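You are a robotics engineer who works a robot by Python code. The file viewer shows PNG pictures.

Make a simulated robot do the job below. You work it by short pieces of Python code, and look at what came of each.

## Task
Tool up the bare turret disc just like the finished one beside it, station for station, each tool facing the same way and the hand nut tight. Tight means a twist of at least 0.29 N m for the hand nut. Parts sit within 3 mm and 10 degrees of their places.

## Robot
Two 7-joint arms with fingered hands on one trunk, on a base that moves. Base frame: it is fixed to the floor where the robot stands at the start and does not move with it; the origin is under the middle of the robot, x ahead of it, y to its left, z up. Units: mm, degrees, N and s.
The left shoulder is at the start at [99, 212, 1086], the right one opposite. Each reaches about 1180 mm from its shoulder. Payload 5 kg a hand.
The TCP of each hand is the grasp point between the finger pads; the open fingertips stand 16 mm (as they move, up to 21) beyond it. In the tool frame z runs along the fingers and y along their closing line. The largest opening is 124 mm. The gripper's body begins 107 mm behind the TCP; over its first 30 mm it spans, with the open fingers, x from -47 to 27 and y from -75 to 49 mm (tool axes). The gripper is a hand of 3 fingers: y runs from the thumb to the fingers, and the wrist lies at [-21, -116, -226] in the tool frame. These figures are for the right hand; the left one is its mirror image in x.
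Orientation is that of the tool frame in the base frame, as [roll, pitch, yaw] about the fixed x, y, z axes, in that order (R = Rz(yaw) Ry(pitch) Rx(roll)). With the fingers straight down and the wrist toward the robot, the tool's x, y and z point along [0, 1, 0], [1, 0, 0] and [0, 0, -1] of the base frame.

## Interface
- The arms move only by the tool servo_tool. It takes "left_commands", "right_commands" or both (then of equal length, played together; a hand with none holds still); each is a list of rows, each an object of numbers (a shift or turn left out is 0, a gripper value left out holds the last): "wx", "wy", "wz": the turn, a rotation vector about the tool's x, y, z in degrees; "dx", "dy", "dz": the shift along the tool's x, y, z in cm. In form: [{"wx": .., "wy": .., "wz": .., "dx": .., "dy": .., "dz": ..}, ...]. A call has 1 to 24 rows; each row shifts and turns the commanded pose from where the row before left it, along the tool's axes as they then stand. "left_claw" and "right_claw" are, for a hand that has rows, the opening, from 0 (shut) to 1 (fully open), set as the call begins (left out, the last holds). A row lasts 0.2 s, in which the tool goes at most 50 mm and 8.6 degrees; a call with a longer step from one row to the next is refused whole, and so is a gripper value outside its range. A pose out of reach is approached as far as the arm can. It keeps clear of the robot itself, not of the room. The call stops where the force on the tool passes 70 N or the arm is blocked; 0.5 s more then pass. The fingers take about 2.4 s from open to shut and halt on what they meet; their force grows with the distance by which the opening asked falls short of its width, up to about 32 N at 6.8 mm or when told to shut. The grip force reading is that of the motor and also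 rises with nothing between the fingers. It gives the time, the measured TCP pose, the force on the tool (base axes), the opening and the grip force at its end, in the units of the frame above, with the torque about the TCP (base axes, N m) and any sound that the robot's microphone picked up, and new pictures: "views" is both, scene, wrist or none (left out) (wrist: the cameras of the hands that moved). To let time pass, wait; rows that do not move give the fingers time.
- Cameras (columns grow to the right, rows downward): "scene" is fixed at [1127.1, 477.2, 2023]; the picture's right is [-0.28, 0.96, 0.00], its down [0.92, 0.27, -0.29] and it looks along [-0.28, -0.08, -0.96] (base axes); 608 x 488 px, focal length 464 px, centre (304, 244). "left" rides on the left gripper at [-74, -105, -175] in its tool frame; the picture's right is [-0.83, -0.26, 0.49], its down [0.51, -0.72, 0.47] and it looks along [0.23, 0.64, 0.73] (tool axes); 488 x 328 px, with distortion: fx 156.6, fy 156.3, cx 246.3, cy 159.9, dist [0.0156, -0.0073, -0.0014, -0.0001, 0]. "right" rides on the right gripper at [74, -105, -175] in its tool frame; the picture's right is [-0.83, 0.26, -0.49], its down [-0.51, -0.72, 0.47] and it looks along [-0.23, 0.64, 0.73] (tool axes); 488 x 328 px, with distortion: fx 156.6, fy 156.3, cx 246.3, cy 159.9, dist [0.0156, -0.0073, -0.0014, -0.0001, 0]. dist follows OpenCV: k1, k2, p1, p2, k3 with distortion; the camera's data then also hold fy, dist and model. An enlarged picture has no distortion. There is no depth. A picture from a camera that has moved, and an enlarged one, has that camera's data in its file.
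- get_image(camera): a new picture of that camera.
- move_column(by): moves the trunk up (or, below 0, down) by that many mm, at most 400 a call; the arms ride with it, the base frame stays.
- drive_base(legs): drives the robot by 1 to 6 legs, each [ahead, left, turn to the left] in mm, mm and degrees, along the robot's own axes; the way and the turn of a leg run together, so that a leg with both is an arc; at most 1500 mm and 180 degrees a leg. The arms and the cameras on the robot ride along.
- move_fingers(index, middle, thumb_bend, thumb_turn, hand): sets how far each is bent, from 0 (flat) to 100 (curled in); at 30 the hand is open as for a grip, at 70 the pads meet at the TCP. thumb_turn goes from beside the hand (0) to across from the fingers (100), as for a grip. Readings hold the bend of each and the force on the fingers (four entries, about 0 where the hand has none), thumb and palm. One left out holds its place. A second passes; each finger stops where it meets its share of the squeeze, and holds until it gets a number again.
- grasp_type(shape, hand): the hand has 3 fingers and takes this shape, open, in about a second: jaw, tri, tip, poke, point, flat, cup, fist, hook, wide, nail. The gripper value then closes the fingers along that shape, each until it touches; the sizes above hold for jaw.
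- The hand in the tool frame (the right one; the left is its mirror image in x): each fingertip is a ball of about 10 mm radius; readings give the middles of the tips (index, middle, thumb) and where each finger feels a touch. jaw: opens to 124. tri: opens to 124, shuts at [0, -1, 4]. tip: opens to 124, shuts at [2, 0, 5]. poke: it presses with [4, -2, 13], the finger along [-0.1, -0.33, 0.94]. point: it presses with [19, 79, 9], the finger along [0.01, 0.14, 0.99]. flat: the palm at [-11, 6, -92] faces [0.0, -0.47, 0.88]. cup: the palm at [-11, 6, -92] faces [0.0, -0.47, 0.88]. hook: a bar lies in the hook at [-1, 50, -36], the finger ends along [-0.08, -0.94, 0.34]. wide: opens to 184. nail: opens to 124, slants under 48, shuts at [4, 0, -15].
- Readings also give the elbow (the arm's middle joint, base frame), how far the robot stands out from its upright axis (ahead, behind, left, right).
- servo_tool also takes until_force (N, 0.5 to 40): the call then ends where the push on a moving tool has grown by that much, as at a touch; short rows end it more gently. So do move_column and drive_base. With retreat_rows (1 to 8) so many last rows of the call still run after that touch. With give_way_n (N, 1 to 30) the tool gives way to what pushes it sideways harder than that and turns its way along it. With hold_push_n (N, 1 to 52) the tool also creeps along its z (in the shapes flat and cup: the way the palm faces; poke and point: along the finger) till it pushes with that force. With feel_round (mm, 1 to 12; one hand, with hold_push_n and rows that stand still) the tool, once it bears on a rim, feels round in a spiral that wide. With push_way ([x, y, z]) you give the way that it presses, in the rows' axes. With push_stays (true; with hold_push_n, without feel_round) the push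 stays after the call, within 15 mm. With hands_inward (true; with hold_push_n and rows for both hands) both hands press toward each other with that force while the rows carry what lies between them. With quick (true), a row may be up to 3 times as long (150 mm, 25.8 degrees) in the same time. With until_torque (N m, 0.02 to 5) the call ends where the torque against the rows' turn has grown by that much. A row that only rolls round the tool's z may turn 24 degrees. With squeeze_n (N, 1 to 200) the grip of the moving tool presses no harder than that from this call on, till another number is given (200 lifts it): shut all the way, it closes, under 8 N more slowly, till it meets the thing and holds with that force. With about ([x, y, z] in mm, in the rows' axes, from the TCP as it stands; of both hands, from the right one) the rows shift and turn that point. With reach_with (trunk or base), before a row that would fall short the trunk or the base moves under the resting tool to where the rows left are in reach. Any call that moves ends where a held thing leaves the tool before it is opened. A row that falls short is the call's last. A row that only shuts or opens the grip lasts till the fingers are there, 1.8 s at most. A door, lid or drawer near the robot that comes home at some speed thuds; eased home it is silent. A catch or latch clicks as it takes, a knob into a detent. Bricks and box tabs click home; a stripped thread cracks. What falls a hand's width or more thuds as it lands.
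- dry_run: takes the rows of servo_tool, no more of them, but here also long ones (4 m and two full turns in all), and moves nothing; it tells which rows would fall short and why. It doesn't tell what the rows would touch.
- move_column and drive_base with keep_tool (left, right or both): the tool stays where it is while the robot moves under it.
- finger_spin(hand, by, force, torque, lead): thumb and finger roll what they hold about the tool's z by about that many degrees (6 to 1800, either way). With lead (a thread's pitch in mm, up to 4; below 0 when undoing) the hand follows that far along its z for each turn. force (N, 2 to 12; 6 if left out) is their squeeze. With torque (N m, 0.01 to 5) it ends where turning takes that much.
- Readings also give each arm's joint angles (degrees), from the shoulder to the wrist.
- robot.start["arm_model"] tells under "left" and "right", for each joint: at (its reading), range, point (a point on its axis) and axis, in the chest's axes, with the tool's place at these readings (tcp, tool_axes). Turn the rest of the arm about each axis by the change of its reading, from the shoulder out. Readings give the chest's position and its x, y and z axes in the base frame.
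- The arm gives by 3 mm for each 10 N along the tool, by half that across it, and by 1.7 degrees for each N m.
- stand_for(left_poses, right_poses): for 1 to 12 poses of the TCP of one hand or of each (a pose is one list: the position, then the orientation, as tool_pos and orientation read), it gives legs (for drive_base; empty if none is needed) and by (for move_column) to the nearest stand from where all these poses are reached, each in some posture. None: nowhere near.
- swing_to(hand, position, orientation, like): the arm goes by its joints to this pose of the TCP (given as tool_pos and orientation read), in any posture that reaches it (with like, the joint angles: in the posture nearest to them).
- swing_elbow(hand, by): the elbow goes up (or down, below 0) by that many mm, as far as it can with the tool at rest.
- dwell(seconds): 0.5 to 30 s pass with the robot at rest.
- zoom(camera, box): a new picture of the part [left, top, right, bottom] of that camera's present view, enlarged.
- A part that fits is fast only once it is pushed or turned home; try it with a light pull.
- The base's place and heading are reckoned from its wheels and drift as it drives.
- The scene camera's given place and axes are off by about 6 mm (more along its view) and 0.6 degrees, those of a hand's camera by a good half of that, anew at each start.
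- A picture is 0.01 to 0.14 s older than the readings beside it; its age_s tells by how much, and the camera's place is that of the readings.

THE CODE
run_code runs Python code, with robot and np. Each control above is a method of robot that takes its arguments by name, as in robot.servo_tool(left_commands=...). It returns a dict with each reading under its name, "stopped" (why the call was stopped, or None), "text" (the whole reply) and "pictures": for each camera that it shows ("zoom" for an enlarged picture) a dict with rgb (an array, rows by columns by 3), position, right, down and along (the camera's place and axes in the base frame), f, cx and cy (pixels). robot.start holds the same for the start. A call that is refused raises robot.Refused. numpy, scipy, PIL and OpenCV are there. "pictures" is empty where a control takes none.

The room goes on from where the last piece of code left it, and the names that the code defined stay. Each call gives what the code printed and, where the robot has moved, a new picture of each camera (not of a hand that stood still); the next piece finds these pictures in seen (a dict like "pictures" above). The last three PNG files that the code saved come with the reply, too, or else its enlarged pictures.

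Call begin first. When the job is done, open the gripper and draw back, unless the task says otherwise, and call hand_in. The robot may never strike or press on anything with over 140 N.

Request:
begin()

```text
The code runs in /workdir/runs/start0.
time_s: 0.0
left_tool_pos: [617.0, 487.1, 1110.8]
left_orientation: [-179.9, 0.1, 90.1]
left_wrist_force: [0.0, -0.7, 0.2]
left_moment: [0.02, 0.01, 0.0]
left_opening: 123.8
left_gripper_force: 0.0
left_shape: jaw
left_bend: [30.0, 30.0, 30.0, 97.0]
left_finger forces: [0.0, 0.0, 0.1, 0.0, 0.1, 0.0]
left_fingertips: [[-9.5, 70.7, 4.1], [15.7, 70.8, 5.3], [-0.2, -72.3, 1.9]]
left_joint angles: [86.4, 72.3, -6.5, 114.6, 77.1, -103.6, 26.1]
left_elbow: [235.1, 666.8, 1017.1]
right_tool_pos: [767.0, -114.7, 1200.8]
right_orientation: [-180.0, 0.0, 90.0]
right_wrist_force: [-0.1, -0.6, 0.2]
right_moment: [0.0, -0.01, -0.02]
right_opening: 123.8
right_gripper_force: 0.2
right_shape: jaw
right_bend: [30.0, 30.0, 30.0, 97.0]
right_finger forces: [0.1, 0.1, 0.0, 0.1, 0.0, 0.0]
right_fingertips: [[8.5, 70.7, 3.9], [-16.2, 71.7, 5.0], [-0.3, -72.5, 1.6]]
right_joint angles: [127.1, 29.9, -46.0, 98.8, 60.2, -115.2, 49.9]
right_elbow: [525.6, -425.3, 1120.4]
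trunk travel left (down, up): [-275.0, 288.0]
robot x, y, heading: [1.5, -0.5, -0.1]
stands out: [863.0, 297.0, 756.0, 523.0]
chest position: [82.3, -0.2, 1098.0]
chest axes: [[0.8074, 0.0, -0.59], [0.0, 1.0, 0.0], [0.59, 0.0, 0.8074]]
at 0 s; pictures: scene, right, left
```

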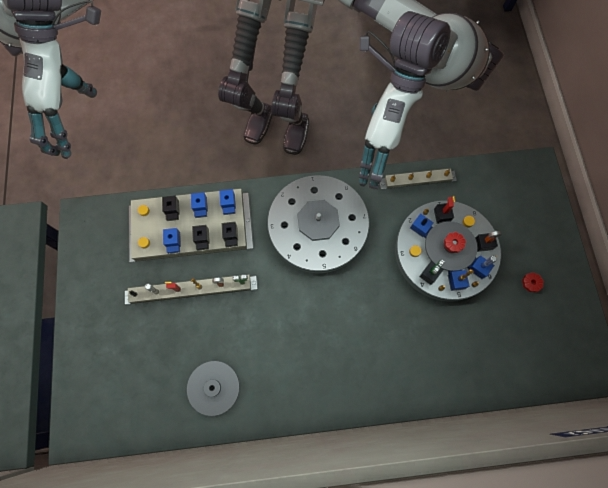

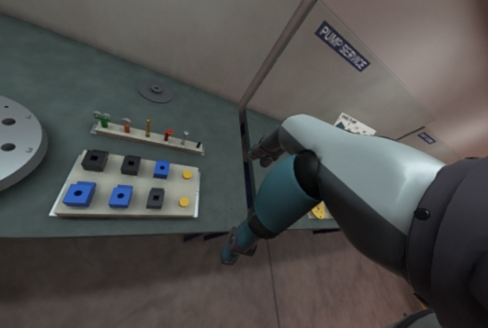

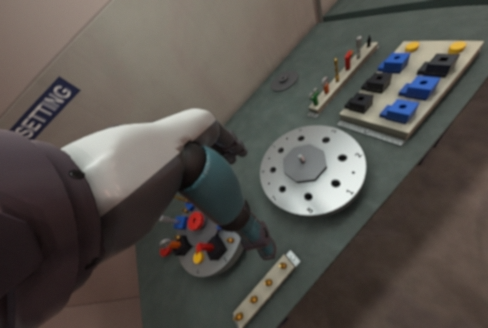

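```python
from PIL import Image
import json
def sv(p,name): Image.fromarray(p['rgb']).save(name)
print(robot.start.keys())
print(robot.start['arm_model'])
z1=robot.zoom(camera='scene',box=[385,180,525,310]); 
z2=robot.zoom(camera='scene',box=[255,160,395,290])
z3=robot.zoom(camera='scene',box=[115,175,275,315])
print(z1.keys()); print({k:v for k,v in z1['pictures']['zoom'].items() if k!='rgb'}, z1['pictures']['zoom']['rgb'].shape)
```

```text
dict_keys(['stopped', 'text', 'time_s', 'left_tool_pos', 'left_orientation', 'left_wrist_force', 'left_moment', 'left_opening', 'left_gripper_force', 'left_shape', 'left_bend', 'left_finger forces', 'left_fingertips', 'left_joint angles', 'left_elbow', 'right_tool_pos', 'right_orientation', 'right_wrist_force', 'right_moment', 'right_opening', 'right_gripper_force', 'right_shape', 'right_bend', 'right_finger forces', 'right_fingertips', 'right_joint angles', 'right_elbow', 'trunk travel left (down, up)', 'robot x, y, heading', 'stands out', 'chest position', 'chest axes', 'pictures', 'arm_model'])
{'left': {'at': [86.36, 72.31, -6.46, 114.61, 77.07, -103.59, 26.15], 'range': [[-66.0, 170.0], [-23.0, 147.0], [-147.0, 147.0], [2.0, 144.0], [-164.0, 164.0], [-115.0, 115.0], [-172.0, 172.0]], 'point': [[20.0, 127.9, 0.0], [20.0, 211.7, 0.0], [63.5, 348.5, -2.8], [171.1, 666.3, 26.2], [187.6, 636.4, 167.9], [196.1, 507.9, 439.2], [248.7, 507.9, 423.2]], 'axis': [[0.0, -1.0, 0.0], [0.0634, 0.0, 0.998], [-0.3032, -0.9527, 0.0193], [0.9376, -0.3019, -0.1723], [-0.0283, 0.4279, -0.9034], [-0.1279, -0.8979, -0.4213], [-0.957, 0.0002, 0.2902]], 'slides': [False, False, False, False, False, False, False], 'tcp': [422.5, 486.5, 325.3], 'tool_axes': [[0.0, 1.0, -0.0005], [0.8077, 0.0002, 0.5896], [0.5896, -0.0004, -0.8077]]}, 'right': {'at': [127.1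, 29.9, -45.96, 98.83, 60.16, -115.17, 49.89], 'range': [[-66.0, 170.0], [-23.0, 147.0], [-147.0, 147.0], [2.0, 144.0], [-164.0, 164.0], [-115.0, 115.0], [-172.0, 172.0]], 'point': [[20.0, -128.0, 0.0], [20.0, -211.7, 0.0], [119.2, -283.3, 75.0], [346.0, -427.8, 277.8], [336.1, -344.3, 396.9], [264.6, -136.4, 601.4], [317.3, -136.4, 585.5]], 'axis': [[0.0, -1.0, 0.0], [0.6032, 0.0, -0.7976], [0.6914, -0.4985, 0.5229], [-0.71, -0.6026, 0.3643], [-0.2381, 0.6923, 0.6812], [0.2215, -0.6442, 0.7321], [0.9571, -0.0001, -0.2896]], 'slides': [False, False, False, False, False, False, False], 'tcp': [491.2, -115.0, 487.7], 'tool_axes': [[0.0001, 1.0, -0.0002], [0.8073, 0.0, 0.5901], [0.5901, -0.0002, -0.8073]]}}
dict_keys(['stopped', 'text', '3.75 times; it has an f, cx and cy of its own', 'pictures'])
{'position': array([1127.1,  477.2, 2023. ]), 'right': array([-0.282 ,  0.9594,  0.    ]), 'down': array([ 0.9179,  0.2697, -0.291 ]), 'along': array([-0.2792, -0.0821, -0.9567]), 'f': 1740.0, 'cx': -262.8, 'cy': 240.2, 'age_s': 0.091} (488, 608, 3)
at 0 s; pictures: 002_zoom.png, 003_zoom.png, 004_zoom.png
```

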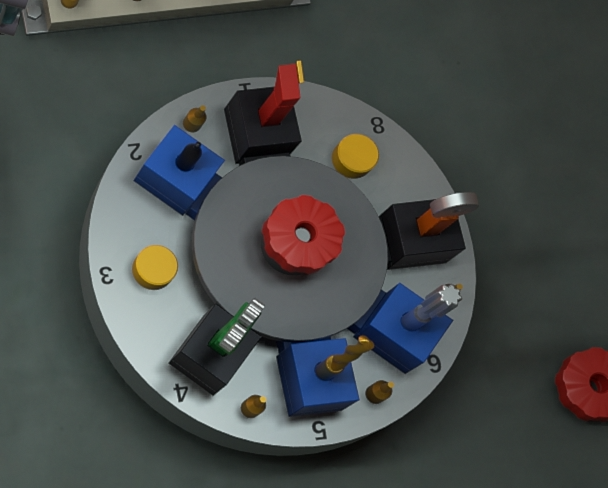

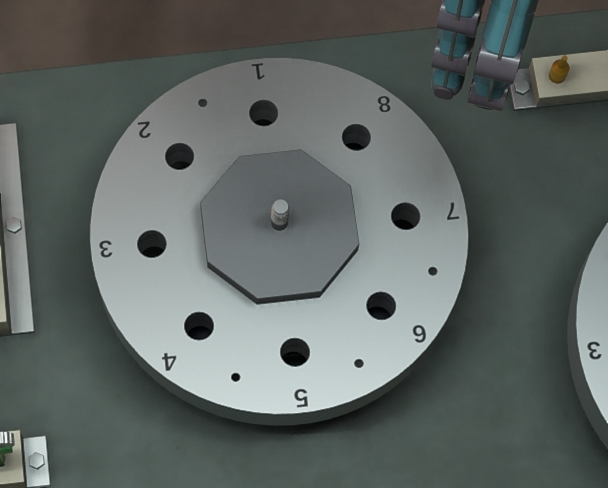

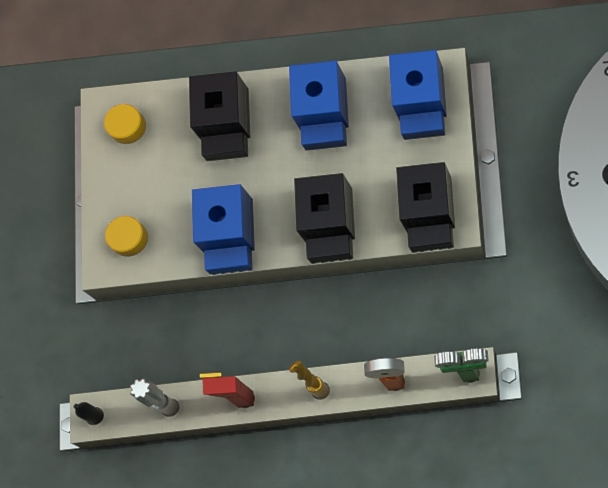

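```python
def zm(cam,box,name=None):
    p=robot.zoom(camera=cam,box=box)['pictures']['zoom']
    if name: sv(p,name)
    return p
A=zm('scene',[400,185,505,270]); B=zm('scene',[400,225,505,310]); C=zm('scene',[370,140,475,225])
```

```text
at 0 s; pictures: 005_zoom.png, 006_zoom.png, 007_zoom.png
```

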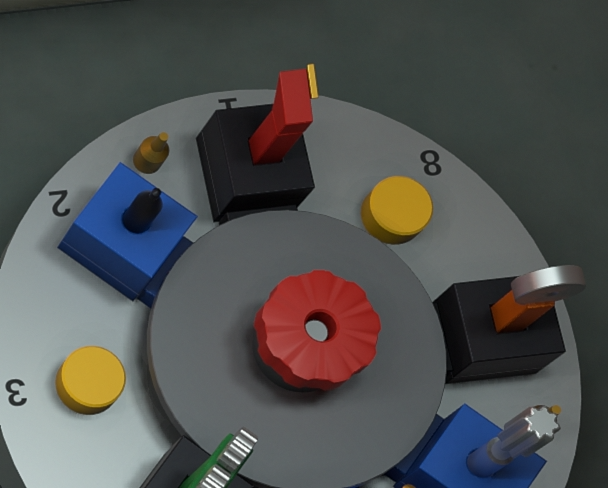

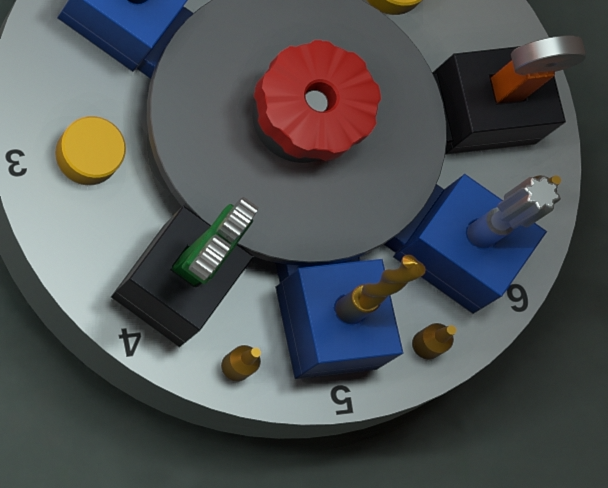

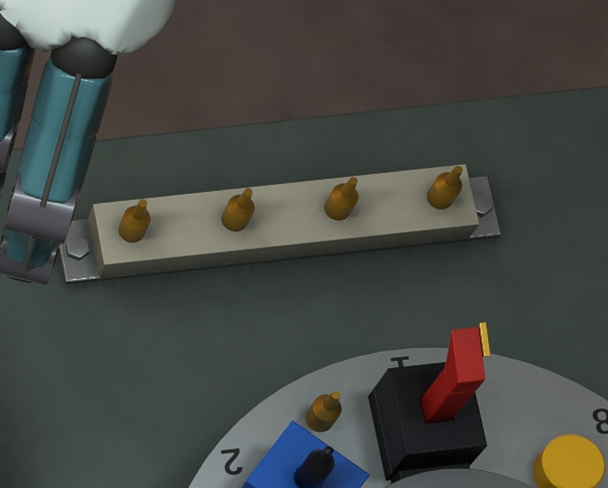

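```python
D=zm('scene',[120,255,200,320]); E=zm('scene',[185,250,265,315]); F=zm('scene',[170,350,260,425])
```

```text
at 0 s; pictures: 008_zoom.png, 009_zoom.png, 010_zoom.png
```

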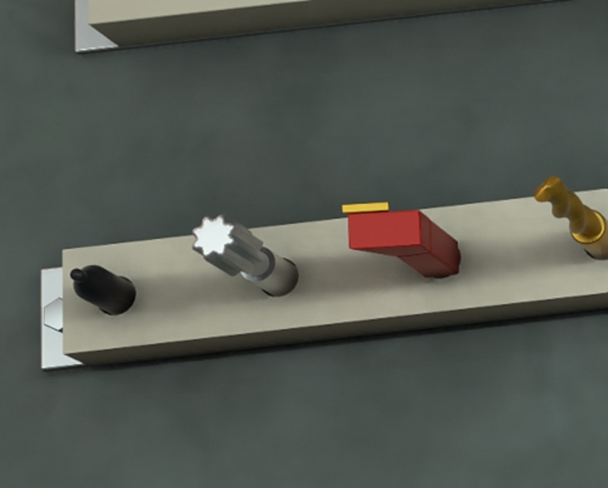

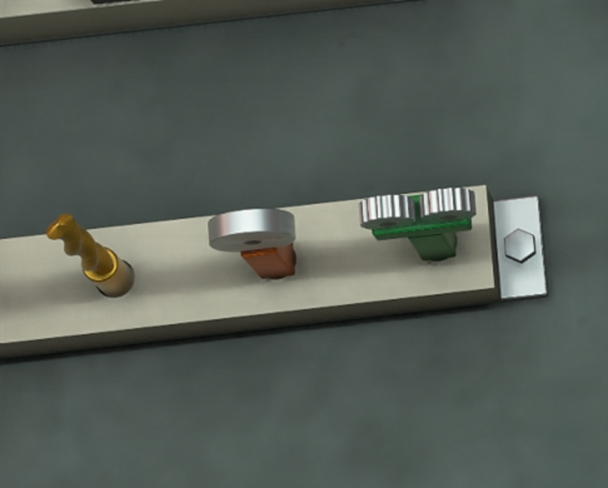

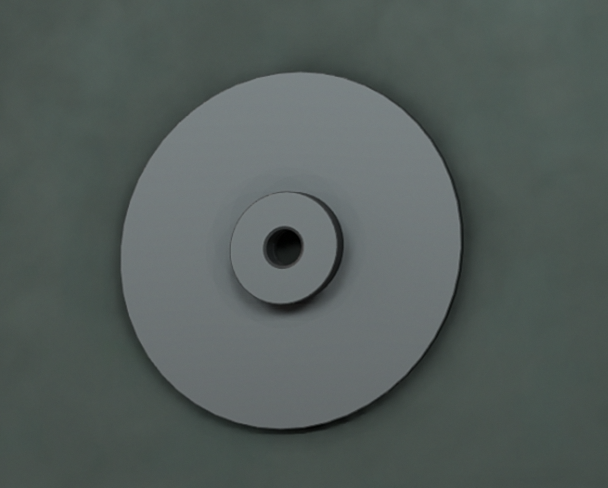

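```python
L1=zm('left',[250,110,385,225]); L2=zm('left',[140,185,320,328]); R1=zm('right',[40,100,220,230])
for p in (L1,L2,R1): print({k:v for k,v in p.items() if k!='rgb'}, p['rgb'].shape)
print({k:v for k,v in robot.start['pictures']['left'].items() if k!='rgb'})
```

```text
{'position': array([ 508.9,  414.2, 1286.6]), 'right': array([-0.2624, -0.8301, -0.492 ]), 'down': array([-0.7196,  0.508 , -0.4733]), 'along': array([ 0.6428,  0.2298, -0.7306]), 'f': 445.7, 'cx': 42.7, 'cy': 141.8, 'age_s': 0.089} (327, 488, 3)
{'position': array([ 508.9,  414.2, 1286.6]), 'right': array([-0.2624, -0.8301, -0.492 ]), 'down': array([-0.7196,  0.508 , -0.4733]), 'along': array([ 0.6428,  0.2298, -0.7306]), 'f': 358.3, 'cx': 281.1, 'cy': -57.6, 'age_s': 0.089} (327, 488, 3)
{'position': array([ 662.1,  -40.5, 1377.1]), 'right': array([ 0.262 , -0.83  ,  0.4924]), 'down': array([-0.7228, -0.5068, -0.4699]), 'along': array([ 0.6394, -0.2328, -0.7327]), 'f': 393.8, 'cx': 535.7, 'cy': 150.1, 'age_s': 0.078} (327, 488, 3)
{'position': array([ 508.9,  414.2, 1286.6]), 'right': array([-0.2624, -0.8301, -0.492 ]), 'down': array([-0.7196,  0.508 , -0.4733]), 'along': array([ 0.6428,  0.2298, -0.7306]), 'f': 156.6, 'cx': 246.3, 'cy': 159.9, 'fy': 156.3, 'dist': array([ 0.0156, -0.0073, -0.0014, -0.0001,  0.    ]), 'model': 'radial', 'age_s': 0.089}
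at 0 s; pictures: 011_zoom.png, 012_zoom.png, 013_zoom.png
```

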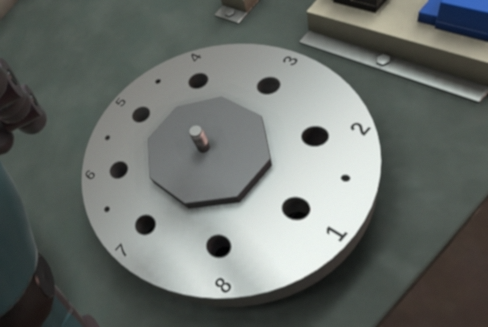

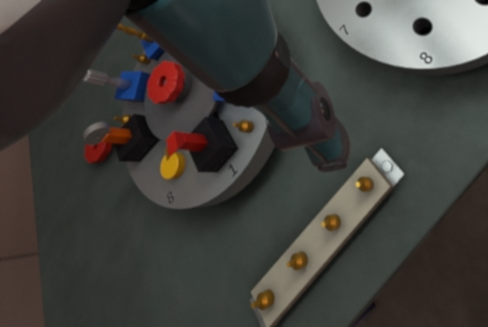

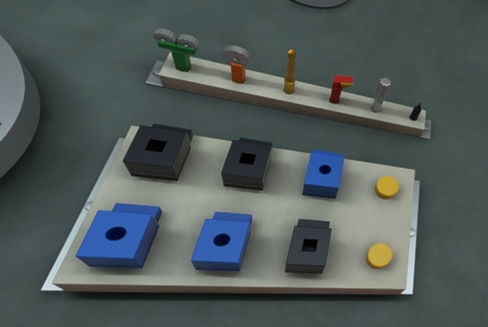

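```python
import cv2
from scipy.spatial.transform import Rotation as Rot
from scipy.optimize import least_squares
np.set_printoptions(precision=2,suppress=True,linewidth=150)
def ray(p,u,v):
    if 'dist' in p and p.get('dist') is not None:
        K=np.array([[p['f'],0,p['cx']],[0,p['fy'],p['cy']],[0,0,1]])
        x,y=cv2.undistortPoints(np.array([[[u,v]]],float),K,np.array(p['dist']))[0,0]
    else:
        x,y=(u-p['cx'])/p['f'],(v-p['cy'])/p['f']
    d=x*np.array(p['right'])+y*np.array(p['down'])+np.array(p['along'])
    return np.array(p['position'],float),d/np.linalg.norm(d)
def onz(p,u,v,z):
    o,d=ray(p,u,v); return o+d*(z-o[2])/d[2]
def proj(p,X):
    X=np.asarray(X,float)-np.array(p['position'])
    z=X@np.array(p['along']); x=X@np.array(p['right'])/z; y=X@np.array(p['down'])/z
    if 'dist' in p and p.get('dist') is not None:
        k1,k2,p1,p2,k3=p['dist']; r2=x*x+y*y; k=1+k1*r2+k2*r2*r2
        x,y=x*k+2*p1*x*y+p2*(r2+2*x*x), y*k+p1*(r2+2*y*y)+2*p2*x*y
        return np.stack([p['f']*x+p['cx'],p['fy']*y+p['cy']],-1)
    return np.stack([p['f']*x+p['cx'],p['f']*y+p['cy']],-1)
def tri(*obs):
    A=np.zeros((3,3));b=np.zeros(3);rs=[]
    for p,u,v in obs:
        o,d=ray(p,u,v);M=np.eye(3)-np.outer(d,d);A+=M;b+=M@o;rs.append((o,M))
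    X=np.linalg.solve(A,b)
    return X,[round(float(np.linalg.norm(M@(X-o))),1) for o,M in rs]
Z1=z1['pictures']['zoom'];Z2=z2['pictures']['zoom'];Z3=z3['pictures']['zoom']
hs={1:(263,112),2:(179,156),3:(151,243),4:(199,325),5:(294,352),6:(381,306),7:(405,215),8:(356,136)}
hl={1:(296,208),2:(315,135),3:(268,85),4:(198,80),5:(141,114),6:(119,170),7:(146,224),8:(219,246)}
for k in hs: print(k,*tri((Z2,*hs[k]),(L1,*hl[k])))
print('stud',tri((Z2,280,207),(L1,195,131)))
for n,a,b in [('blueA',(414,78),(116,233)),('blueB',(314,88),(222,240)),('blkC',(213,99),(310,245)),('yel',(123,121),(380,255)),('yel',(126,234),(388,186)),('blue',(217,213),(325,170)),('blk',(320,202),(247,158)),('blk',(422,191),(157,146)),('traycorner',(466,49),(54,284)),('traycorner',(81,89),(408,288))]:
    print(n,*tri((Z3,*a),(R1,*b)))
```

```text
1 [648.   359.26 898.32] [4.9, 4.9]
2 [695.96 311.91 899.1 ] [5.5, 5.5]
3 [762.8  312.24 899.04] [5.3, 5.3]
4 [810.21 359.93 899.3 ] [5.8, 5.8]
5 [810.75 426.83 898.07] [5.4, 5.4]
6 [763.18 474.76 896.82] [5.3, 5.3]
7 [695.62 473.95 897.93] [5.1, 5.1]
8 [647.77 426.56 897.57] [4.8, 4.8]
stud (array([729.7 , 393.37, 942.9 ]), [4.8, 4.8])
blueA [734.88 151.01 901.01] [0.3, 0.3]
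blueB [764.02  81.19 900.51] [1.1, 1.1]
blkC [793.91  11.65 901.03] [1.6, 1.6]
yel [823.28 -57.43 878.35] [2.3, 2.3]
yel [906.5  -21.46 879.4 ] [2.9, 2.9]
blue [876.69  47.18 901.71] [1.5, 1.5]
blk [847.54 117.28 902.79] [0.9, 0.9]
blk [818.01 185.85 901.45] [0.6, 0.6]
traycorner [686.86 170.3  861.52] [0.6, 0.6]
traycorner [ 805.32 -105.41  866.69] [3.8, 3.8]
at 0 s; pictures: none, as the robot has not moved
```

```python
S0=robot.start['pictures']['scene']
for n,uv,z in [('plate',(212,388),855),('nut',(534,282),860),('ref',(455,242),940),('noz1',(393,179),865),('noz4',(447,173),865),('blk tool',(134,293),865),('green',(242,281),865),('tablecorner',(60,199),840),('tc2',(553,147),840),('back',(48,464),840),('back2',(600,400),840)]:
    print(n,onz(S0,*uv,z))
def Rdown(yaw): # yaw of tool y axis from +x base; 0 = start
    return Rot.from_euler('xyz',[180,0,90+yaw],degrees=True).as_matrix()
def eul(R): return [float(a) for a in Rot.from_matrix(R).as_euler('xyz',degrees=True)]
for hand in ('left','right'):
  for nm,P in [('tray',[800,110,900]),('disc',[730,393,935])]:
    out=[]
    for yaw in range(-180,180,30):
        r=robot.stand_for(**{hand+'_poses':[P+eul(Rdown(yaw))]})
        out.append((yaw,r.get('legs'),r.get('by')))
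    print(hand,nm,out)
print(r)
```

```text
plate [1196.2   266.67  855.  ]
nut [719.24 970.71 860.  ]
ref [702.  737.1 940. ]
noz1 [542.88 558.5  865.  ]
noz4 [483.67 696.31 865.  ]
blk tool [1034.77    1.7   865.  ]
green [928.33 253.97 865.  ]
tablecorner [ 846.96 -304.3   840.  ]
tc2 [304.64 974.89 840.  ]
back [1464.48  -45.76  840.  ]
back2 [ 958.45 1174.19  840.  ]
left tray [(-180, [[75.0, 0.0, 0.0]], -100.0), (-150, [[75.0, 0.0, 0.0]], 0.0), (-120, [[75.0, 0.0, 0.0]], 0.0), (-90, [], 0.0), (-60, [], 0.0), (-30, [], 0.0), (0, [], 0.0), (30, [], 0.0), (60, [], 0.0), (90, [], 0.0), (120, [[75.0, 0.0, 0.0]], 0.0), (150, [[75.0, 0.0, 0.0]], 0.0)]
left disc [(-180, [[75.0, 0.0, 0.0]], 0.0), (-150, [[75.0, 0.0, 0.0]], 0.0), (-120, [[0.0, 75.0, 0.0]], 0.0), (-90, [], 0.0), (-60, [], 0.0), (-30, [], 0.0), (0, [], 0.0), (30, [], 0.0), (60, [], 0.0), (90, [], 0.0), (120, [], 0.0), (150, [], 0.0)]
right tray [(-180, [[150.0, 75.0, 0.0]], 0.0), (-150, [[150.0, 75.0, 0.0]], 0.0), (-120, [[150.0, 0.0, 0.0]], 0.0), (-90, [[75.0, 75.0, 0.0]], 0.0), (-60, [], -100.0), (-30, [], 0.0), (0, [], 0.0), (30, [], 0.0), (60, [], 0.0), (90, [], -100.0), (120, [[75.0, 0.0, 0.0]], 0.0), (150, [[150.0, 0.0, 0.0]], 0.0)]
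right disc [(-180, [[225.0, 150.0, 0.0]], 0.0), (-150, [[150.0, 225.0, 0.0]], 0.0), (-120, [[150.0, 225.0, 0.0]], 0.0), (-90, [[150.0, 150.0, 0.0]], 0.0), (-60, [[75.0, 150.0, 0.0]], 0.0), (-30, [[75.0, 75.0, 0.0]], 0.0), (0, [[75.0, 0.0, 0.0]], 0.0), (30, [[0.0, 75.0, 0.0]], 0.0), (60, [[75.0, 0.0, 0.0]], 0.0), (90, [[75.0, 75.0, 0.0]], 0.0), (120, [[75.0, 150.0, 0.0]], 0.0), (150, [[150.0, 150.0, 0.0]], 0.0)]
{'stopped': None, 'text': 'legs: [[150.0, 150.0, 0.0]]\nby: 0.0', 'legs': [[150.0, 150.0, 0.0]], 'by': 0.0, 'pictures': {}}
at 0 s; pictures: scene
```

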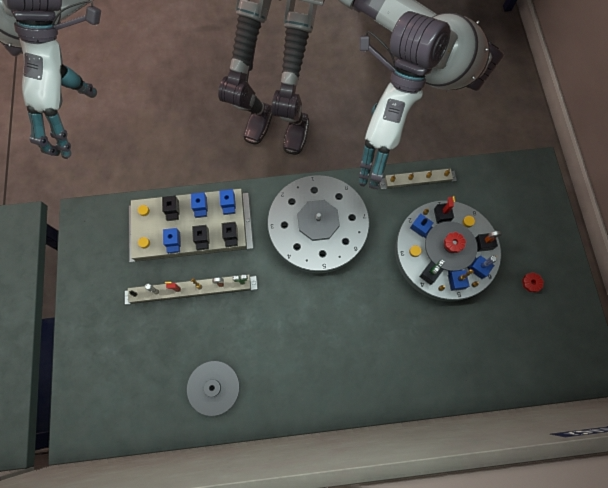

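```python
AM=robot.start['arm_model']
def rodr(a,t):
    K=np.array([[0,-a[2],a[1]],[a[2],0,-a[0]],[-a[1],a[0],0]]); return np.eye(3)+np.sin(t)*K+(1-np.cos(t))*K@K
def fk_chest(h,q,pts=False):
    m=AM[h]; R=np.eye(3); t=np.zeros(3); J=[];P=[]
    for i in range(7):
        a=np.array(m['axis'][i]);a=a/np.linalg.norm(a);p=np.array(m['point'][i])
        P.append(R@p+t);J.append(R@a)
        Ri=rodr(a,np.radians(q[i]-m['at'][i])); t=t+R@(p-Ri@p); R=R@Ri
    pos=R@np.array(m['tcp'])+t; Rt=R@np.array(m['tool_axes']).T
    return pos,Rt,np.array(P),np.array(J)
def fk(h,q,cp,cR):
    pos,Rt,P,J=fk_chest(h,q); return cp+cR@pos,cR@Rt,cp+P@cR.T,J@cR.T
cp0=np.array(robot.start['chest position']);cR0=np.array(robot.start['chest axes']).T
pos,Rt,P,J=fk('left',robot.start['left_joint angles'],cp0,cR0);print(pos,Rt,P)
def ik(h,pos,R,q0,cp,cR,it=60,mid=0.0):
    q=np.array(q0,float); rg=np.array(AM[h]['range'])
    for k in range(it):
        p,Rt,P,A=fk(h,q,cp,cR)
        e=np.r_[(pos-p)/300,Rot.from_matrix(R@Rt.T).as_rotvec()]
        if np.linalg.norm(e)<1e-3: return q,True
        Jm=np.vstack([np.cross(A,p-P).T/300,A.T])
        w=np.ones(7)
        for _ in range(3):
            Jw=Jm*w; dq=np.degrees(w*(Jw.T@np.linalg.solve(Jw@Jw.T+0.003*np.eye(6),e)))
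            bad=((q<=rg[:,0]+3)&(dq<0))|((q>=rg[:,1]-3)&(dq>0))
            if not bad.any():break
            w[bad]=0
        s=min(1,20/np.abs(dq).max()); q=np.clip(q+s*dq,rg[:,0]+3,rg[:,1]-3)
    return q,False
def sweep(h,P,cp,cR):
    q0=robot.start[h+'_joint angles']
    q,ok=ik(h,np.array(P,float),Rdown(0),q0,cp,cR)
    if not ok: return None
    res=[]
    for sg in (-1,1):
        qq=q.copy();y=0
        while abs(y)<270:
            q2,ok=ik(h,np.array(P,float),Rdown(y+sg*10),qq,cp,cR,25)
            if not ok:break
            qq=q2;y+=sg*10
        res.append(y)
    return res
for x in (450,550,650,750,850):
    print(x,[sweep('left',[x,y,935],cp0,cR0) for y in (-300,-150,0,150,300,450,600)])
```

```text
[ 615.35  486.16 1111.35] [[ 0.  1. -0.]
 [ 1. -0. -0.]
 [-0. -0. -1.]] [[  98.45  127.7  1086.2 ]
 [  98.45  211.5  1086.2 ]
 [ 131.96  348.29 1058.28]
 [ 236.03  666.07 1018.23]
 [ 332.95  636.16 1122.91]
 [ 499.87  507.65 1336.94]
 [ 532.88  507.62 1292.98]]
450 [[-250, 60], [-270, 50], None, None, None, None, [-120, 80]]
code7:30: RuntimeWarning: divide by zero encountered in scalar divide
  s=min(1,20/np.abs(dq).max()); q=np.clip(q+s*dq,rg[:,0]+3,rg[:,1]-3)
550 [[-240, 70], [-260, 70], [-260, 70], None, None, [-170, 70], [-130, 170]]
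650 [[-200, 70], [-240, 100], [-240, 90], [-230, 100], [-210, 110], [-190, 130], [-150, 110]]
750 [[-150, 60], [-220, 120], [-220, 120], [-210, 120], [-200, 130], [-180, 140], [-130, 160]]
850 [[-110, 40], [-140, 100], [-170, 130], [-190, 140], [-170, 150], [-130, 150], [-80, 150]]
at 0 s; pictures: none, as the robot has not moved
```

```python
ST={k:v for k,v in robot.start.items()}
def upd(r):
    for k,v in r.items():
        if k not in('pictures',): ST[k]=v
    return r
def pose(h):
    return np.array(ST[h+'_tool_pos'],float),Rot.from_euler('xyz',ST[h+'_orientation'],degrees=True).as_matrix()
def mkrows(p0,R0,p1,R1,step=40,astep=8,nmin=1):
    rv=Rot.from_matrix(R0.T@R1).as_rotvec()
    n=max(nmin,int(np.ceil(np.linalg.norm(p1-p0)/step)),int(np.ceil(np.degrees(np.linalg.norm(rv))/astep)))
    rows=[];R=R0
    for i in range(n):
        d=R.T@(p1-p0)/n/10; w=np.degrees(rv)/n
        rows.append(dict(dx=float(d[0]),dy=float(d[1]),dz=float(d[2]),wx=float(w[0]),wy=float(w[1]),wz=float(w[2])))
        R=R@Rot.from_rotvec(rv/n).as_matrix()
    return rows
def servo(h,rows,claw=None,**kw):
    a={h+'_commands':rows}
    if claw is not None:a[h+'_claw']=float(claw)
    r=upd(robot.servo_tool(**a,**kw))
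    if r['stopped']: print('STOPPED:',r['stopped'])
    return r
def goto(h,p,R=None,step=40,astep=8,claw=None,**kw):
    p0,R0=pose(h); R=R0 if R is None else R
    rows=mkrows(p0,R0,np.array(p,float),R,step,astep)
    for i in range(0,len(rows),24):
        r=servo(h,rows[i:i+24],claw,**kw)
        if r['stopped']:break
    return r
def yawof(R): return np.degrees(np.arctan2(R[1,1],R[0,1]))
def st(h='left'):
    p,R=pose(h)
    print(h,'pos',p,'yaw %.1f'%yawof(R),'z',R[:,2].round(3).tolist(),'F',ST[h+'_wrist_force'],'M',ST[h+'_moment'],'open',ST[h+'_opening'],'gf',ST[h+'_gripper_force'],'q',ST[h+'_joint angles'],'elb',ST[h+'_elbow'],'t',ST['time_s'])
r=goto('right',[620,-480,1200]);print(r['text'])
r=upd(robot.drive_base(legs=[[198,-133,0],[0,0,23]]));print(r['text'])
```

```text
time_s: 2.5
left_tool_pos: [615.2, 486.0, 1112.7]
left_orientation: [-179.9, 0.1, 90.1]
left_wrist_force: [-0.8, 0.3, 0.5]
left_moment: [0.03, 0.02, 0.02]
left_opening: 123.8
left_gripper_force: 0.0
left_shape: jaw
left_bend: [30.0, 30.0, 30.0, 97.0]
left_finger forces: [0.0, 0.0, 0.1, 0.1, 0.1, 0.1]
left_fingertips: [[-9.5, 70.7, 4.1], [15.7, 70.8, 5.3], [-0.2, -72.3, 1.9]]
left_joint angles: [86.1, 72.3, -6.3, 114.7, 77.0, -103.5, 26.1]
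left_elbow: [237.3, 668.1, 1018.3]
right_tool_pos: [617.9, -482.3, 1202.7]
right_orientation: [179.8, -0.2, 90.0]
right_wrist_force: [-0.3, 0.1, 0.2]
right_moment: [0.03, 0.0, 0.0]
right_opening: 123.7
right_gripper_force: 0.2
right_shape: jaw
right_bend: [30.0, 30.0, 30.0, 97.0]
right_finger forces: [0.0, 0.1, 0.1, 0.0, 0.1, 0.1]
right_fingertips: [[8.5, 70.7, 3.9], [-16.2, 71.7, 5.0], [-0.3, -72.5, 1.6]]
right_joint angles: [131.6, 77.3, -50.1, 107.4, 86.3, -100.3, 27.5]
right_elbow: [226.7, -669.1, 1123.3]
right joints allow a turn about the tool's z of: [50.0, -100.0]
trunk travel left (down, up): [-275.0, 288.0]
robot x, y, heading: [1.4, -0.6, -0.1]
stands out: [714.0, 297.0, 756.0, 757.0]
chest position: [82.8, -0.9, 1098.9]
chest axes: [[0.8081, 0.0003, -0.5891], [-0.0001, 1.0, 0.0003], [0.5891, -0.0002, 0.8081]]
time_s: 6.0
left_tool_pos: [579.6, 549.7, 1111.9]
left_orientation: [-180.0, -0.1, 112.6]
left_wrist_force: [0.3, -0.8, -0.8]
left_moment: [-0.01, -0.02, -0.05]
left_opening: 123.8
left_gripper_force: 0.1
left_shape: jaw
left_bend: [30.0, 30.0, 30.0, 97.0]
left_finger forces: [0.0, 0.0, 0.0, 0.0, 0.1, 0.1]
left_fingertips: [[-9.5, 70.7, 4.1], [15.7, 70.8, 5.3], [-0.2, -72.3, 1.9]]
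left_joint angles: [86.1, 72.3, -6.3, 114.7, 77.0, -103.5, 26.1]
left_elbow: [160.0, 568.1, 1019.6]
right_tool_pos: [954.2, -342.7, 1202.2]
right_orientation: [-179.9, 0.0, 112.7]
right_wrist_force: [-0.3, -0.1, 0.3]
right_moment: [0.03, -0.05, 0.06]
right_opening: 123.8
right_gripper_force: 0.0
right_shape: jaw
right_bend: [30.0, 30.0, 30.0, 97.0]
right_finger forces: [0.0, 0.1, 0.0, 0.0, 0.0, 0.0]
right_fingertips: [[8.5, 70.7, 3.9], [-16.2, 71.7, 5.0], [-0.3, -72.5, 1.6]]
right_joint angles: [131.7, 77.0, -50.1, 107.2, 86.2, -100.6, 27.4]
right_elbow: [668.3, -668.3, 1123.7]
trunk travel left (down, up): [-276.0, 288.0]
robot x, y, heading: [198.4, -134.4, 22.4]
stands out: [715.0, 297.0, 756.0, 756.0]
chest position: [274.6, -103.8, 1099.1]
chest axes: [[0.7459, 0.3102, -0.5894], [-0.3842, 0.9232, -0.0003], [0.5441, 0.2267, 0.8078]]
at 6 s; pictures: scene, right, left
```

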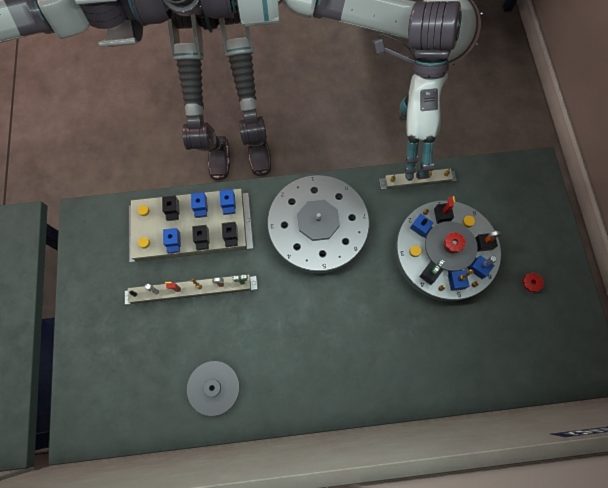

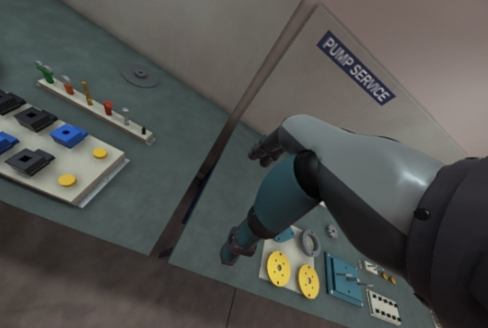

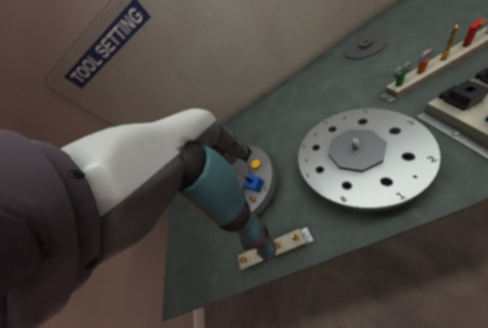

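```python
TH=23.0
Nn=np.array([np.cos(np.radians(TH)),np.sin(np.radians(TH)),0]);Tt=np.array([-Nn[1],Nn[0],0]);Zz=np.array([0,0,1.])
DC=np.array([729.3,393.2,898.])
def snap(h,X=None,rad=None,box=None):
    """zoom of hand/scene camera around world point X with world radius rad; keeps the tool pose"""
    if box is None:
        w=robot.get_image(camera=h)['pictures'][h]
        H,W=w['rgb'].shape[:2]
        pts=np.array([np.array(X)+rad*np.array([np.cos(a),np.sin(a),0]) for a in np.linspace(0,6.28,16)])
        uv=proj(w,pts); lo=uv.min(0);hi=uv.max(0); c=(lo+hi)/2
        s=max((hi-lo)[0]/W,(hi-lo)[1]/H,1/6.); s=min(s,1)
        c=np.clip(c,[s*W/2,s*H/2],[W-s*W/2,H-s*H/2])
        box=[max(0,int(c[0]-s*W/2)),max(0,int(c[1]-s*H/2)),min(W,int(np.ceil(c[0]+s*W/2))),min(H,int(np.ceil(c[1]+s*H/2)))]
    p=dict(robot.zoom(camera=h,box=box)['pictures']['zoom'])
    p['cam']=h
    if h!='scene': p['tool']=pose(h)
    return p
def montage(ps,name,cols=2):
    ims=[p['rgb'] if isinstance(p,dict) else p for p in ps]
    H=max(i.shape[0] for i in ims);W=max(i.shape[1] for i in ims)
    rows=(len(ims)+cols-1)//cols; M=np.zeros((rows*H,cols*W,3),np.uint8)
    for k,i in enumerate(ims): M[k//cols*H:k//cols*H+i.shape[0],k%cols*W:k%cols*W+i.shape[1]]=i
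    Image.fromarray(M).save(name)
def Ry_(y): return Rdown(TH+y)
CAL=[]
for y,off,z in [(0,(0,130),1050),(0,(40,110),1000),(45,(0,130),1020),(-45,(0,130),1020)]:
    R=Ry_(y); P=DC+R[:,1]*off[0]+R[:,0]*off[1]; P[2]=z
    goto('left',P,R); r=upd(robot.dwell(seconds=0.5)); st(); print(P)
    CAL.append(snap('left',DC,125))
montage(CAL,'m.png')
```

```text
left pos [ 677.1  512.8 1049.6] yaw 23.0 z [-0.002, -0.001, -1.0] F [-0.7, 0.5, -0.1] M [-0.01, 0.01, -0.02] open 123.8 gf 0.0 q [91.0, 62.9, -19.7, 114.3, 66.3, -100.9, 31.3] elb [237.0, 565.3, 985.7] t 7.8
[ 678.5   512.87 1050.  ]
left pos [ 725.3  509.9 1000.7] yaw 23.0 z [0.001, -0.003, -1.0] F [0.2, 0.3, 0.3] M [0.01, 0.0, 0.0] open 123.8 gf 0.1 q [89.0, 58.9, -23.3, 111.8, 60.4, -96.8, 31.2] elb [261.2, 553.4, 959.7] t 9.2
[ 723.14  510.08 1000.  ]
left pos [ 607.6  441.7 1018.6] yaw 67.9 z [0.002, 0.005, -1.0] F [0.6, -0.4, 0.4] M [-0.04, 0.01, 0.03] open 123.8 gf 0.0 q [120.9, 71.9, -61.0, 131.5, 65.5, -115.3, 91.5] elb [200.0, 577.0, 1091.7] t 11.8
[ 608.77  441.9  1020.  ]
left pos [ 780.1  513.9 1020.1] yaw -21.9 z [-0.001, -0.003, -1.0] F [0.3, 0.6, 0.3] M [-0.02, 0.0, -0.01] open 123.8 gf 0.1 q [116.2, 62.8, -57.0, 91.7, 96.8, -78.9, -16.5] elb [276.8, 572.4, 1066.4] t 15.2
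[ 778.    513.73 1020.  ]
at 15 s; pictures: scene, left, m.png
```

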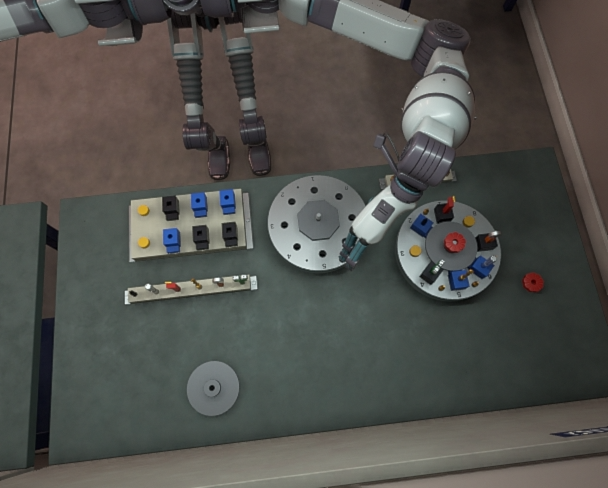

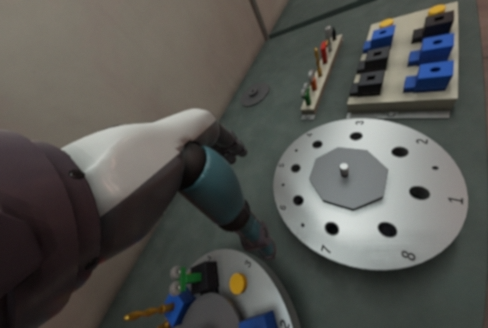

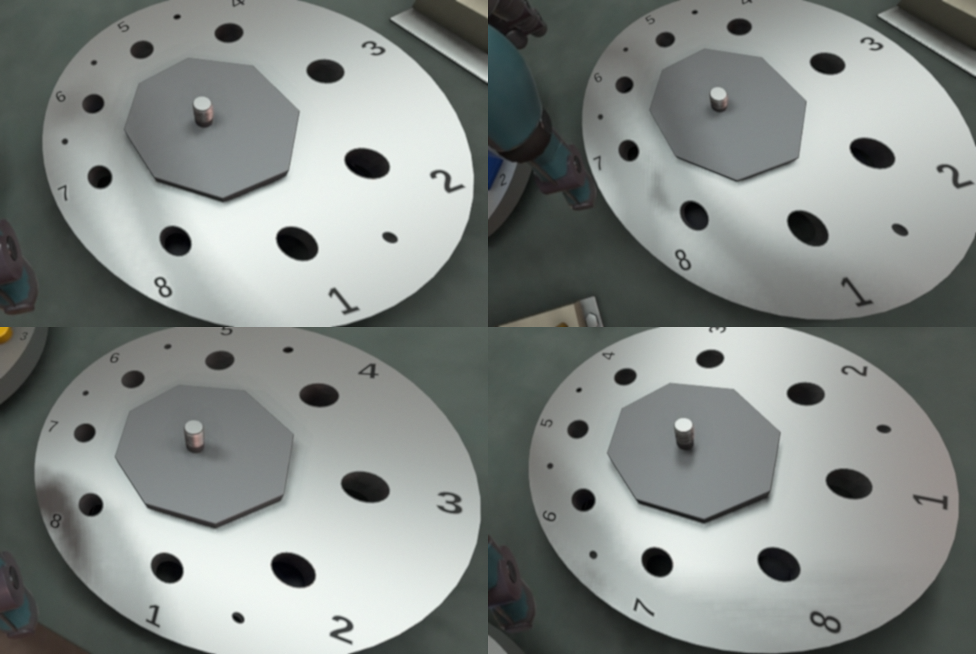

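```python
for y,off,z,tilt in [(-90,(0,120),1040,0),(-135,(-20,120),1020,0),(-180,(0,120),1030,0),(-90,(0,120),1100,0),(-30,(30,120),1080,-15),(0,(30,120),1060,-25)]:
    R=Ry_(y); P=DC+R[:,1]*off[0]+R[:,0]*off[1]; P[2]=z
    R=R@Rot.from_euler('x',-tilt,degrees=True).as_matrix()
    p0,R0=pose('left')
    d=robot.dry_run(left_commands=mkrows(p0,R0,P,R,200,30)); print(d['text'][:300])
    goto('left',P,R); r=upd(robot.dwell(seconds=0.5)); st(); print(P)
    CAL.append(snap('left',DC,125))
montage(CAL[4:],'m.png')
```

```text
every row is in reach
left fingertips at the last pose, as now bent (base frame): [[858.0, 371.0, 1036.0], [881.0, 380.0, 1035.0], [810.0, 506.0, 1038.0]]
left pos [ 837.9  440.1 1039.7] yaw -67.0 z [0.002, 0.001, -1.0] F [0.1, 0.4, 0.6] M [-0.04, -0.01, 0.01] open 123.8 gf 0.1 q [120.7, 45.7, -57.2, 73.8, 110.8, -97.6, -55.4] elb [412.5, 529.1, 1075.0] t 17.4
[ 839.76  440.09 1040.  ]
every row is in reach
left fingertips at the last pose, as now bent (base frame): [[813.0, 304.0, 1017.0], [836.0, 294.0, 1016.0], [875.0, 434.0, 1018.0]]
left pos [ 848.3  366.7 1021.5] yaw -112.0 z [-0.001, -0.003, -1.0] F [-0.4, -0.8, 0.0] M [-0.02, 0.02, -0.02] open 123.8 gf 0.0 q [127.8, 35.4, -71.5, 66.0, 122.8, -113.3, -90.2] elb [490.1, 485.5, 1112.5] t 19.7
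[ 848.05  366.79 1020.  ]
every row is in reach
left fingertips at the last pose, as now bent (base frame): [[707.0, 264.0, 1025.0], [716.0, 240.0, 1024.0], [842.0, 311.0, 1027.0]]
left pos [ 776.6  282.6 1029.3] yaw -156.8 z [-0.001, 0.003, -1.0] F [-0.2, -0.2, -0.1] M [-0.03, -0.02, 0.04] open 123.8 gf 0.0 q [147.1, 33.7, -102.7, 83.4, 137.1, -114.9, -124.5] elb [477.5, 465.2, 1234.0] t 22.5
[ 776.19  282.74 1030.  ]
every row is in reach
left fingertips at the last pose, as now bent (base frame): [[859.0, 372.0, 1095.0], [882.0, 380.0, 1094.0], [812.0, 507.0, 1097.0]]
left pos [ 840.1  440.2 1101.1] yaw -67.2 z [-0.003, -0.001, -1.0] F [-0.3, 0.7, -0.4] M [-0.02, -0.01, -0.01] open 123.8 gf 0.0 q [148.5, 46.6, -98.1, 69.0, 135.3, -87.5, -63.9] elb [388.3, 524.2, 1218.1] t 26.0
[ 839.76  440.09 1100.  ]
every row is in reach
left fingertips at the last pose, as now bent (base frame): [[839.0, 492.0, 1056.0], [843.0, 517.0, 1055.0], [704.0, 518.0, 1095.0]]
left pos [ 772.1  508.1 1078.7] yaw -6.8 z [-0.249, 0.037, -0.968] F [0.1, 0.0, -0.7] M [0.01, 0.0, -0.04] open 123.8 gf 0.1 q [151.9, 58.4, -98.3, 87.5, 102.6, -82.0, 0.1] elb [290.7, 551.0, 1210.0] t 29.1
[ 773.7   508.65 1080.  ]
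every row is in reach
left fingertips at the last pose, as now bent (base frame): [[772.0, 532.0, 1026.0], [763.0, 555.0, 1024.0], [650.0, 491.0, 1089.0]]
left pos [ 710.3  517.7 1060.5] yaw 22.7 z [-0.394, -0.166, -0.904] F [-0.6, -0.2, 0.7] M [0.01, 0.0, -0.01] open 123.8 gf 0.1 q [153.5, 61.6, -99.9, 91.8, 97.5, -93.7, 30.0] elb [268.7, 557.5, 1200.2] t 31.0
[ 710.03  515.38 1060.  ]
at 31 s; pictures: scene, left, m.png
```

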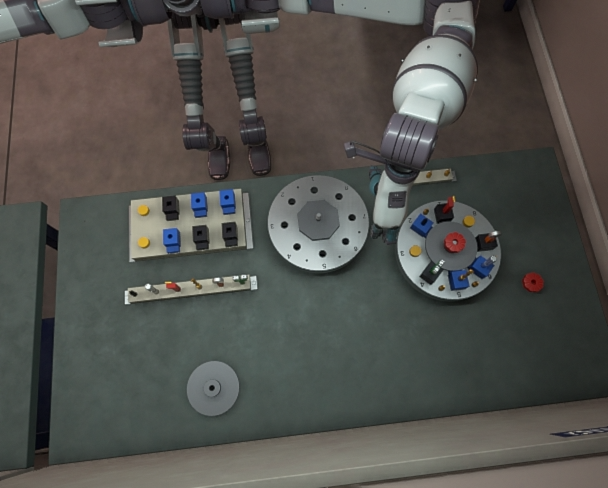

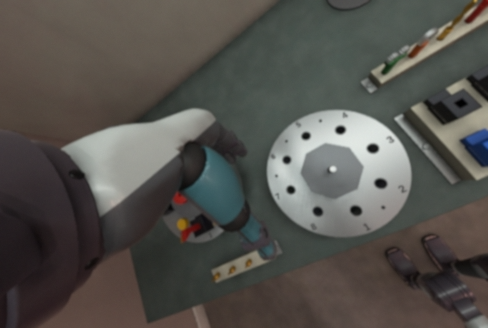

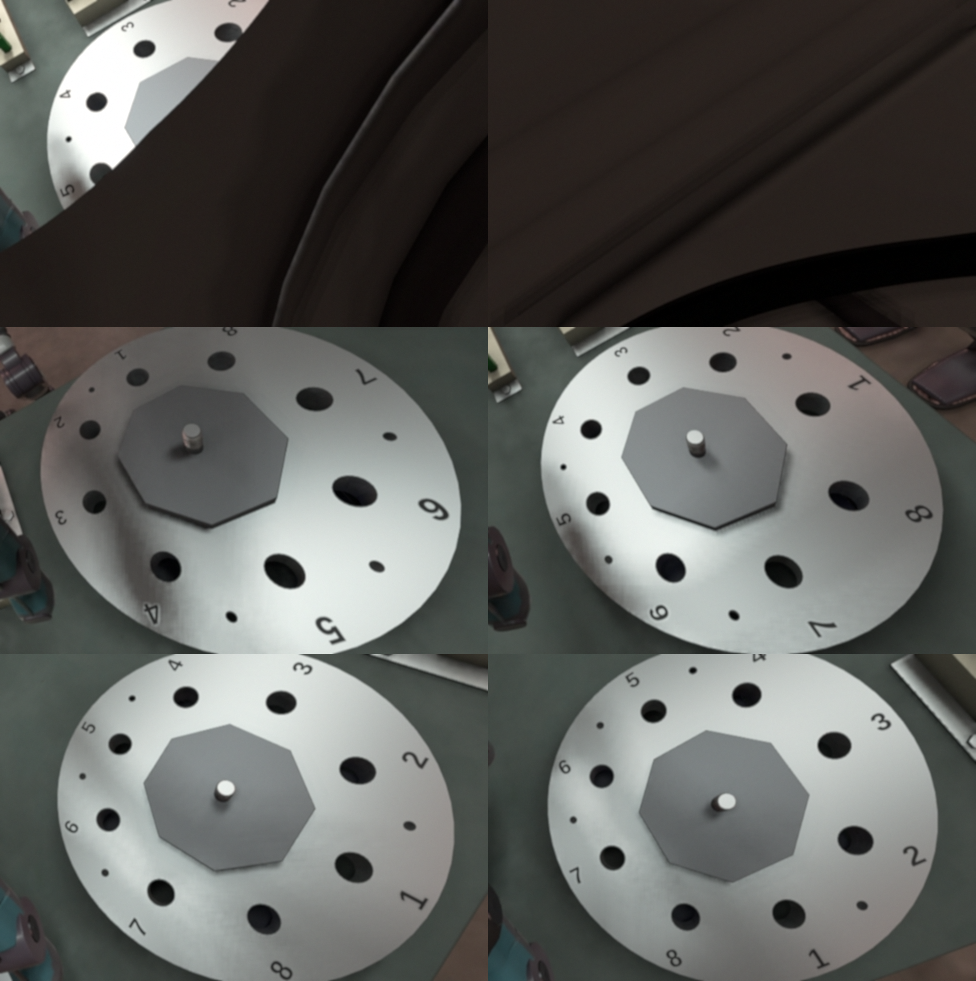

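```python
from scipy import ndimage as ndi
def ortho(p,C,half,res=0.25,ang=0):
    """top view at height C[2]; image x = base +x (rot ang), image y = base +y; returns img, and fn pixel->world"""
    n=int(2*half/res); g=(np.arange(n)-(n-1)/2)*res
    a=np.radians(ang); ex=np.array([np.cos(a),np.sin(a),0]);ey=np.array([-np.sin(a),np.cos(a),0])
    X=np.array(C)+g[None,:,None]*ex+g[:,None,None]*ey
    uv=proj(p,X).astype(np.float32)-0.5*PIXOFF
    return cv2.remap(p['rgb'],uv[...,0],uv[...,1],cv2.INTER_LINEAR),g
PIXOFF=0
def blob(p,C,r,search=12):
    im,g=ortho(p,C,r+search+4,0.2); G=im.astype(float).mean(2)
    sm=ndi.uniform_filter(G,int(r/0.2*1.2))-ndi.uniform_filter(G,int(r/0.2*3))
    m=(np.hypot(g[None,:],g[:,None])<search)
    i,j=np.unravel_index(np.argmin(np.where(m,sm,1e9)),G.shape)
    return np.array(C)+[g[j],g[i],0]
def sample(p,X,ch=None):
    uv=proj(p,X)-0.5*PIXOFF
    G=p['rgb'].astype(np.float32); G=G.mean(2) if ch is None else G@np.array(ch,np.float32)
    return ndi.map_coordinates(G,[uv[...,1],uv[...,0]],order=1,mode='nearest')
def circ(p,C,r,w=2.5,sign=1,ch=None,it=3,arc=None,fixr=False):
    """fit a circle edge on the plane z=C[2]; sign=1: brighter outside"""
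    C=np.array(C,float)
    for k in range(it):
        a=np.linspace(0,2*np.pi,72,endpoint=False) if arc is None else np.radians(np.linspace(arc[0],arc[1],60))
        rr=r+np.linspace(-w,w,61); D=np.stack([np.cos(a),np.sin(a),0*a],1)
        V=sample(p,C+D[:,None,:]*rr[None,:,None],ch)
        g=ndi.gaussian_filter1d(V,2,axis=1,order=1); g=np.abs(g) if sign==0 else g*sign
        j=np.clip(g.argmax(1),1,59); i=np.arange(len(a))
        den=g[i,j-1]-2*g[i,j]+g[i,j+1]; dj=np.clip(0.5*(g[i,j-1]-g[i,j+1])/np.where(np.abs(den)<1e-6,-1,den),-1,1)
        E=C[:2]+D[:,:2]*(rr[j]+dj*(rr[1]-rr[0]))[:,None]
        s=least_squares(lambda x:np.hypot(*(E-x[:2]).T)-(r if fixr else x[2]),[C[0],C[1],r],loss='cauchy',f_scale=0.2)
        C[:2]=s.x[:2]; r=r if fixr else s.x[2]
    return C,r,float(np.median(np.abs(s.fun)))
def stn(k,r=88,C=None,a0=None): 
    a=np.radians((TH+180 if a0 is None else a0)+45*(k-1)); return (DC if C is None else C)+r*np.array([np.cos(a),np.sin(a),0])
OBS=[]
for vi,p in enumerate(CAL):
    if vi in(4,5):continue
    out=[]
    for k in range(1,9):
        C=blob(p,stn(k),9,16); C,r,e=circ(p,C,9); uv=proj(p,C)
        if e<0.25 and 15<uv[1]<312: OBS.append((vi,k,uv))
        out.append(np.r_[C[:2]-stn(k)[:2],r,e])
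    print(vi,np.array(out).round(1).tolist())
```

```text
0 [[2.1, -4.8, 9.8, 0.1], [1.6, -5.4, 9.8, 0.1], [1.6, -5.9, 9.8, 0.1], [1.9, -6.3, 9.7, 0.1], [2.6, -6.2, 9.6, 0.1], [3.4, -5.6, 9.6, 0.1], [3.3, -4.9, 9.6, 0.1], [2.8, -4.5, 9.8, 0.1]]
1 [[3.1, -5.3, 9.9, 0.1], [3.1, -6.4, 9.9, 0.1], [3.7, -7.1, 9.8, 0.1], [4.6, -7.0, 9.6, 0.1], [5.3, -6.3, 9.6, 0.1], [5.6, -5.3, 9.5, 0.1], [5.1, -4.5, 9.6, 0.1], [4.0, -4.4, 9.8, 0.1]]
2 [[5.5, -2.4, 9.8, 0.1], [5.3, -3.2, 9.9, 0.1], [5.5, -3.7, 9.9, 0.1], [5.9, -4.0, 9.9, 0.1], [6.3, -3.8, 9.8, 0.1], [6.5, -3.3, 9.6, 0.1], [6.5, -2.5, 9.6, 0.1], [6.1, -2.1, 9.7, 0.1]]
3 [[-1.1, -5.3, 9.9, 0.1], [-1.5, -5.8, 9.8, 0.1], [-1.3, -6.4, 9.6, 0.1], [-0.6, -6.9, 9.5, 0.1], [0.4, -6.9, 9.5, 0.1], [0.9, -6.2, 9.6, 0.1], [0.5, -5.5, 9.7, 0.1], [-0.3, -5.1, 9.9, 0.1]]
6 [[-1.4, 4.1, 9.7, 0.1], [-2.2, 3.5, 9.7, 0.1], [-2.3, 2.8, 9.8, 0.1], [-1.6, 2.3, 9.9, 0.1], [-0.9, 2.7, 9.9, 0.1], [-0.5, 3.3, 9.9, 0.1], [-0.5, 3.8, 9.8, 0.1], [-0.7, 4.1, 9.8, 0.1]]
7 [[-4.4, -2.1, 9.8, 0.1], [-4.9, -2.3, 9.6, 0.1], [-5.0, -3.1, 9.5, 0.1], [-4.5, -3.9, 9.4, 0.1], [-3.6, -4.2, 9.6, 0.1], [-3.0, -3.6, 9.7, 0.1], [-3.2, -2.8, 9.8, 0.1], [-3.8, -2.2, 9.9, 0.1]]
8 [[-1.1, -5.8, 9.9, 0.1], [-1.4, -6.4, 9.8, 0.1], [-1.2, -6.9, 9.7, 0.1], [-0.8, -7.1, 9.5, 0.1], [0.0, -7.1, 9.5, 0.1], [0.4, -6.6, 9.6, 0.1], [0.4, -5.8, 9.7, 0.1], [-0.3, -5.5, 9.8, 0.1]]
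9 [[2.7, -6.1, 9.9, 0.1], [2.4, -6.8, 9.9, 0.1], [2.5, -7.3, 9.8, 0.1], [3.0, -7.5, 9.7, 0.1], [3.6, -7.3, 9.6, 0.1], [4.0, -6.8, 9.7, 0.1], [4.1, -6.1, 9.7, 0.1], [3.5, -5.9, 9.8, 0.1]]
at 31 s; pictures: none, as the robot has not moved
```

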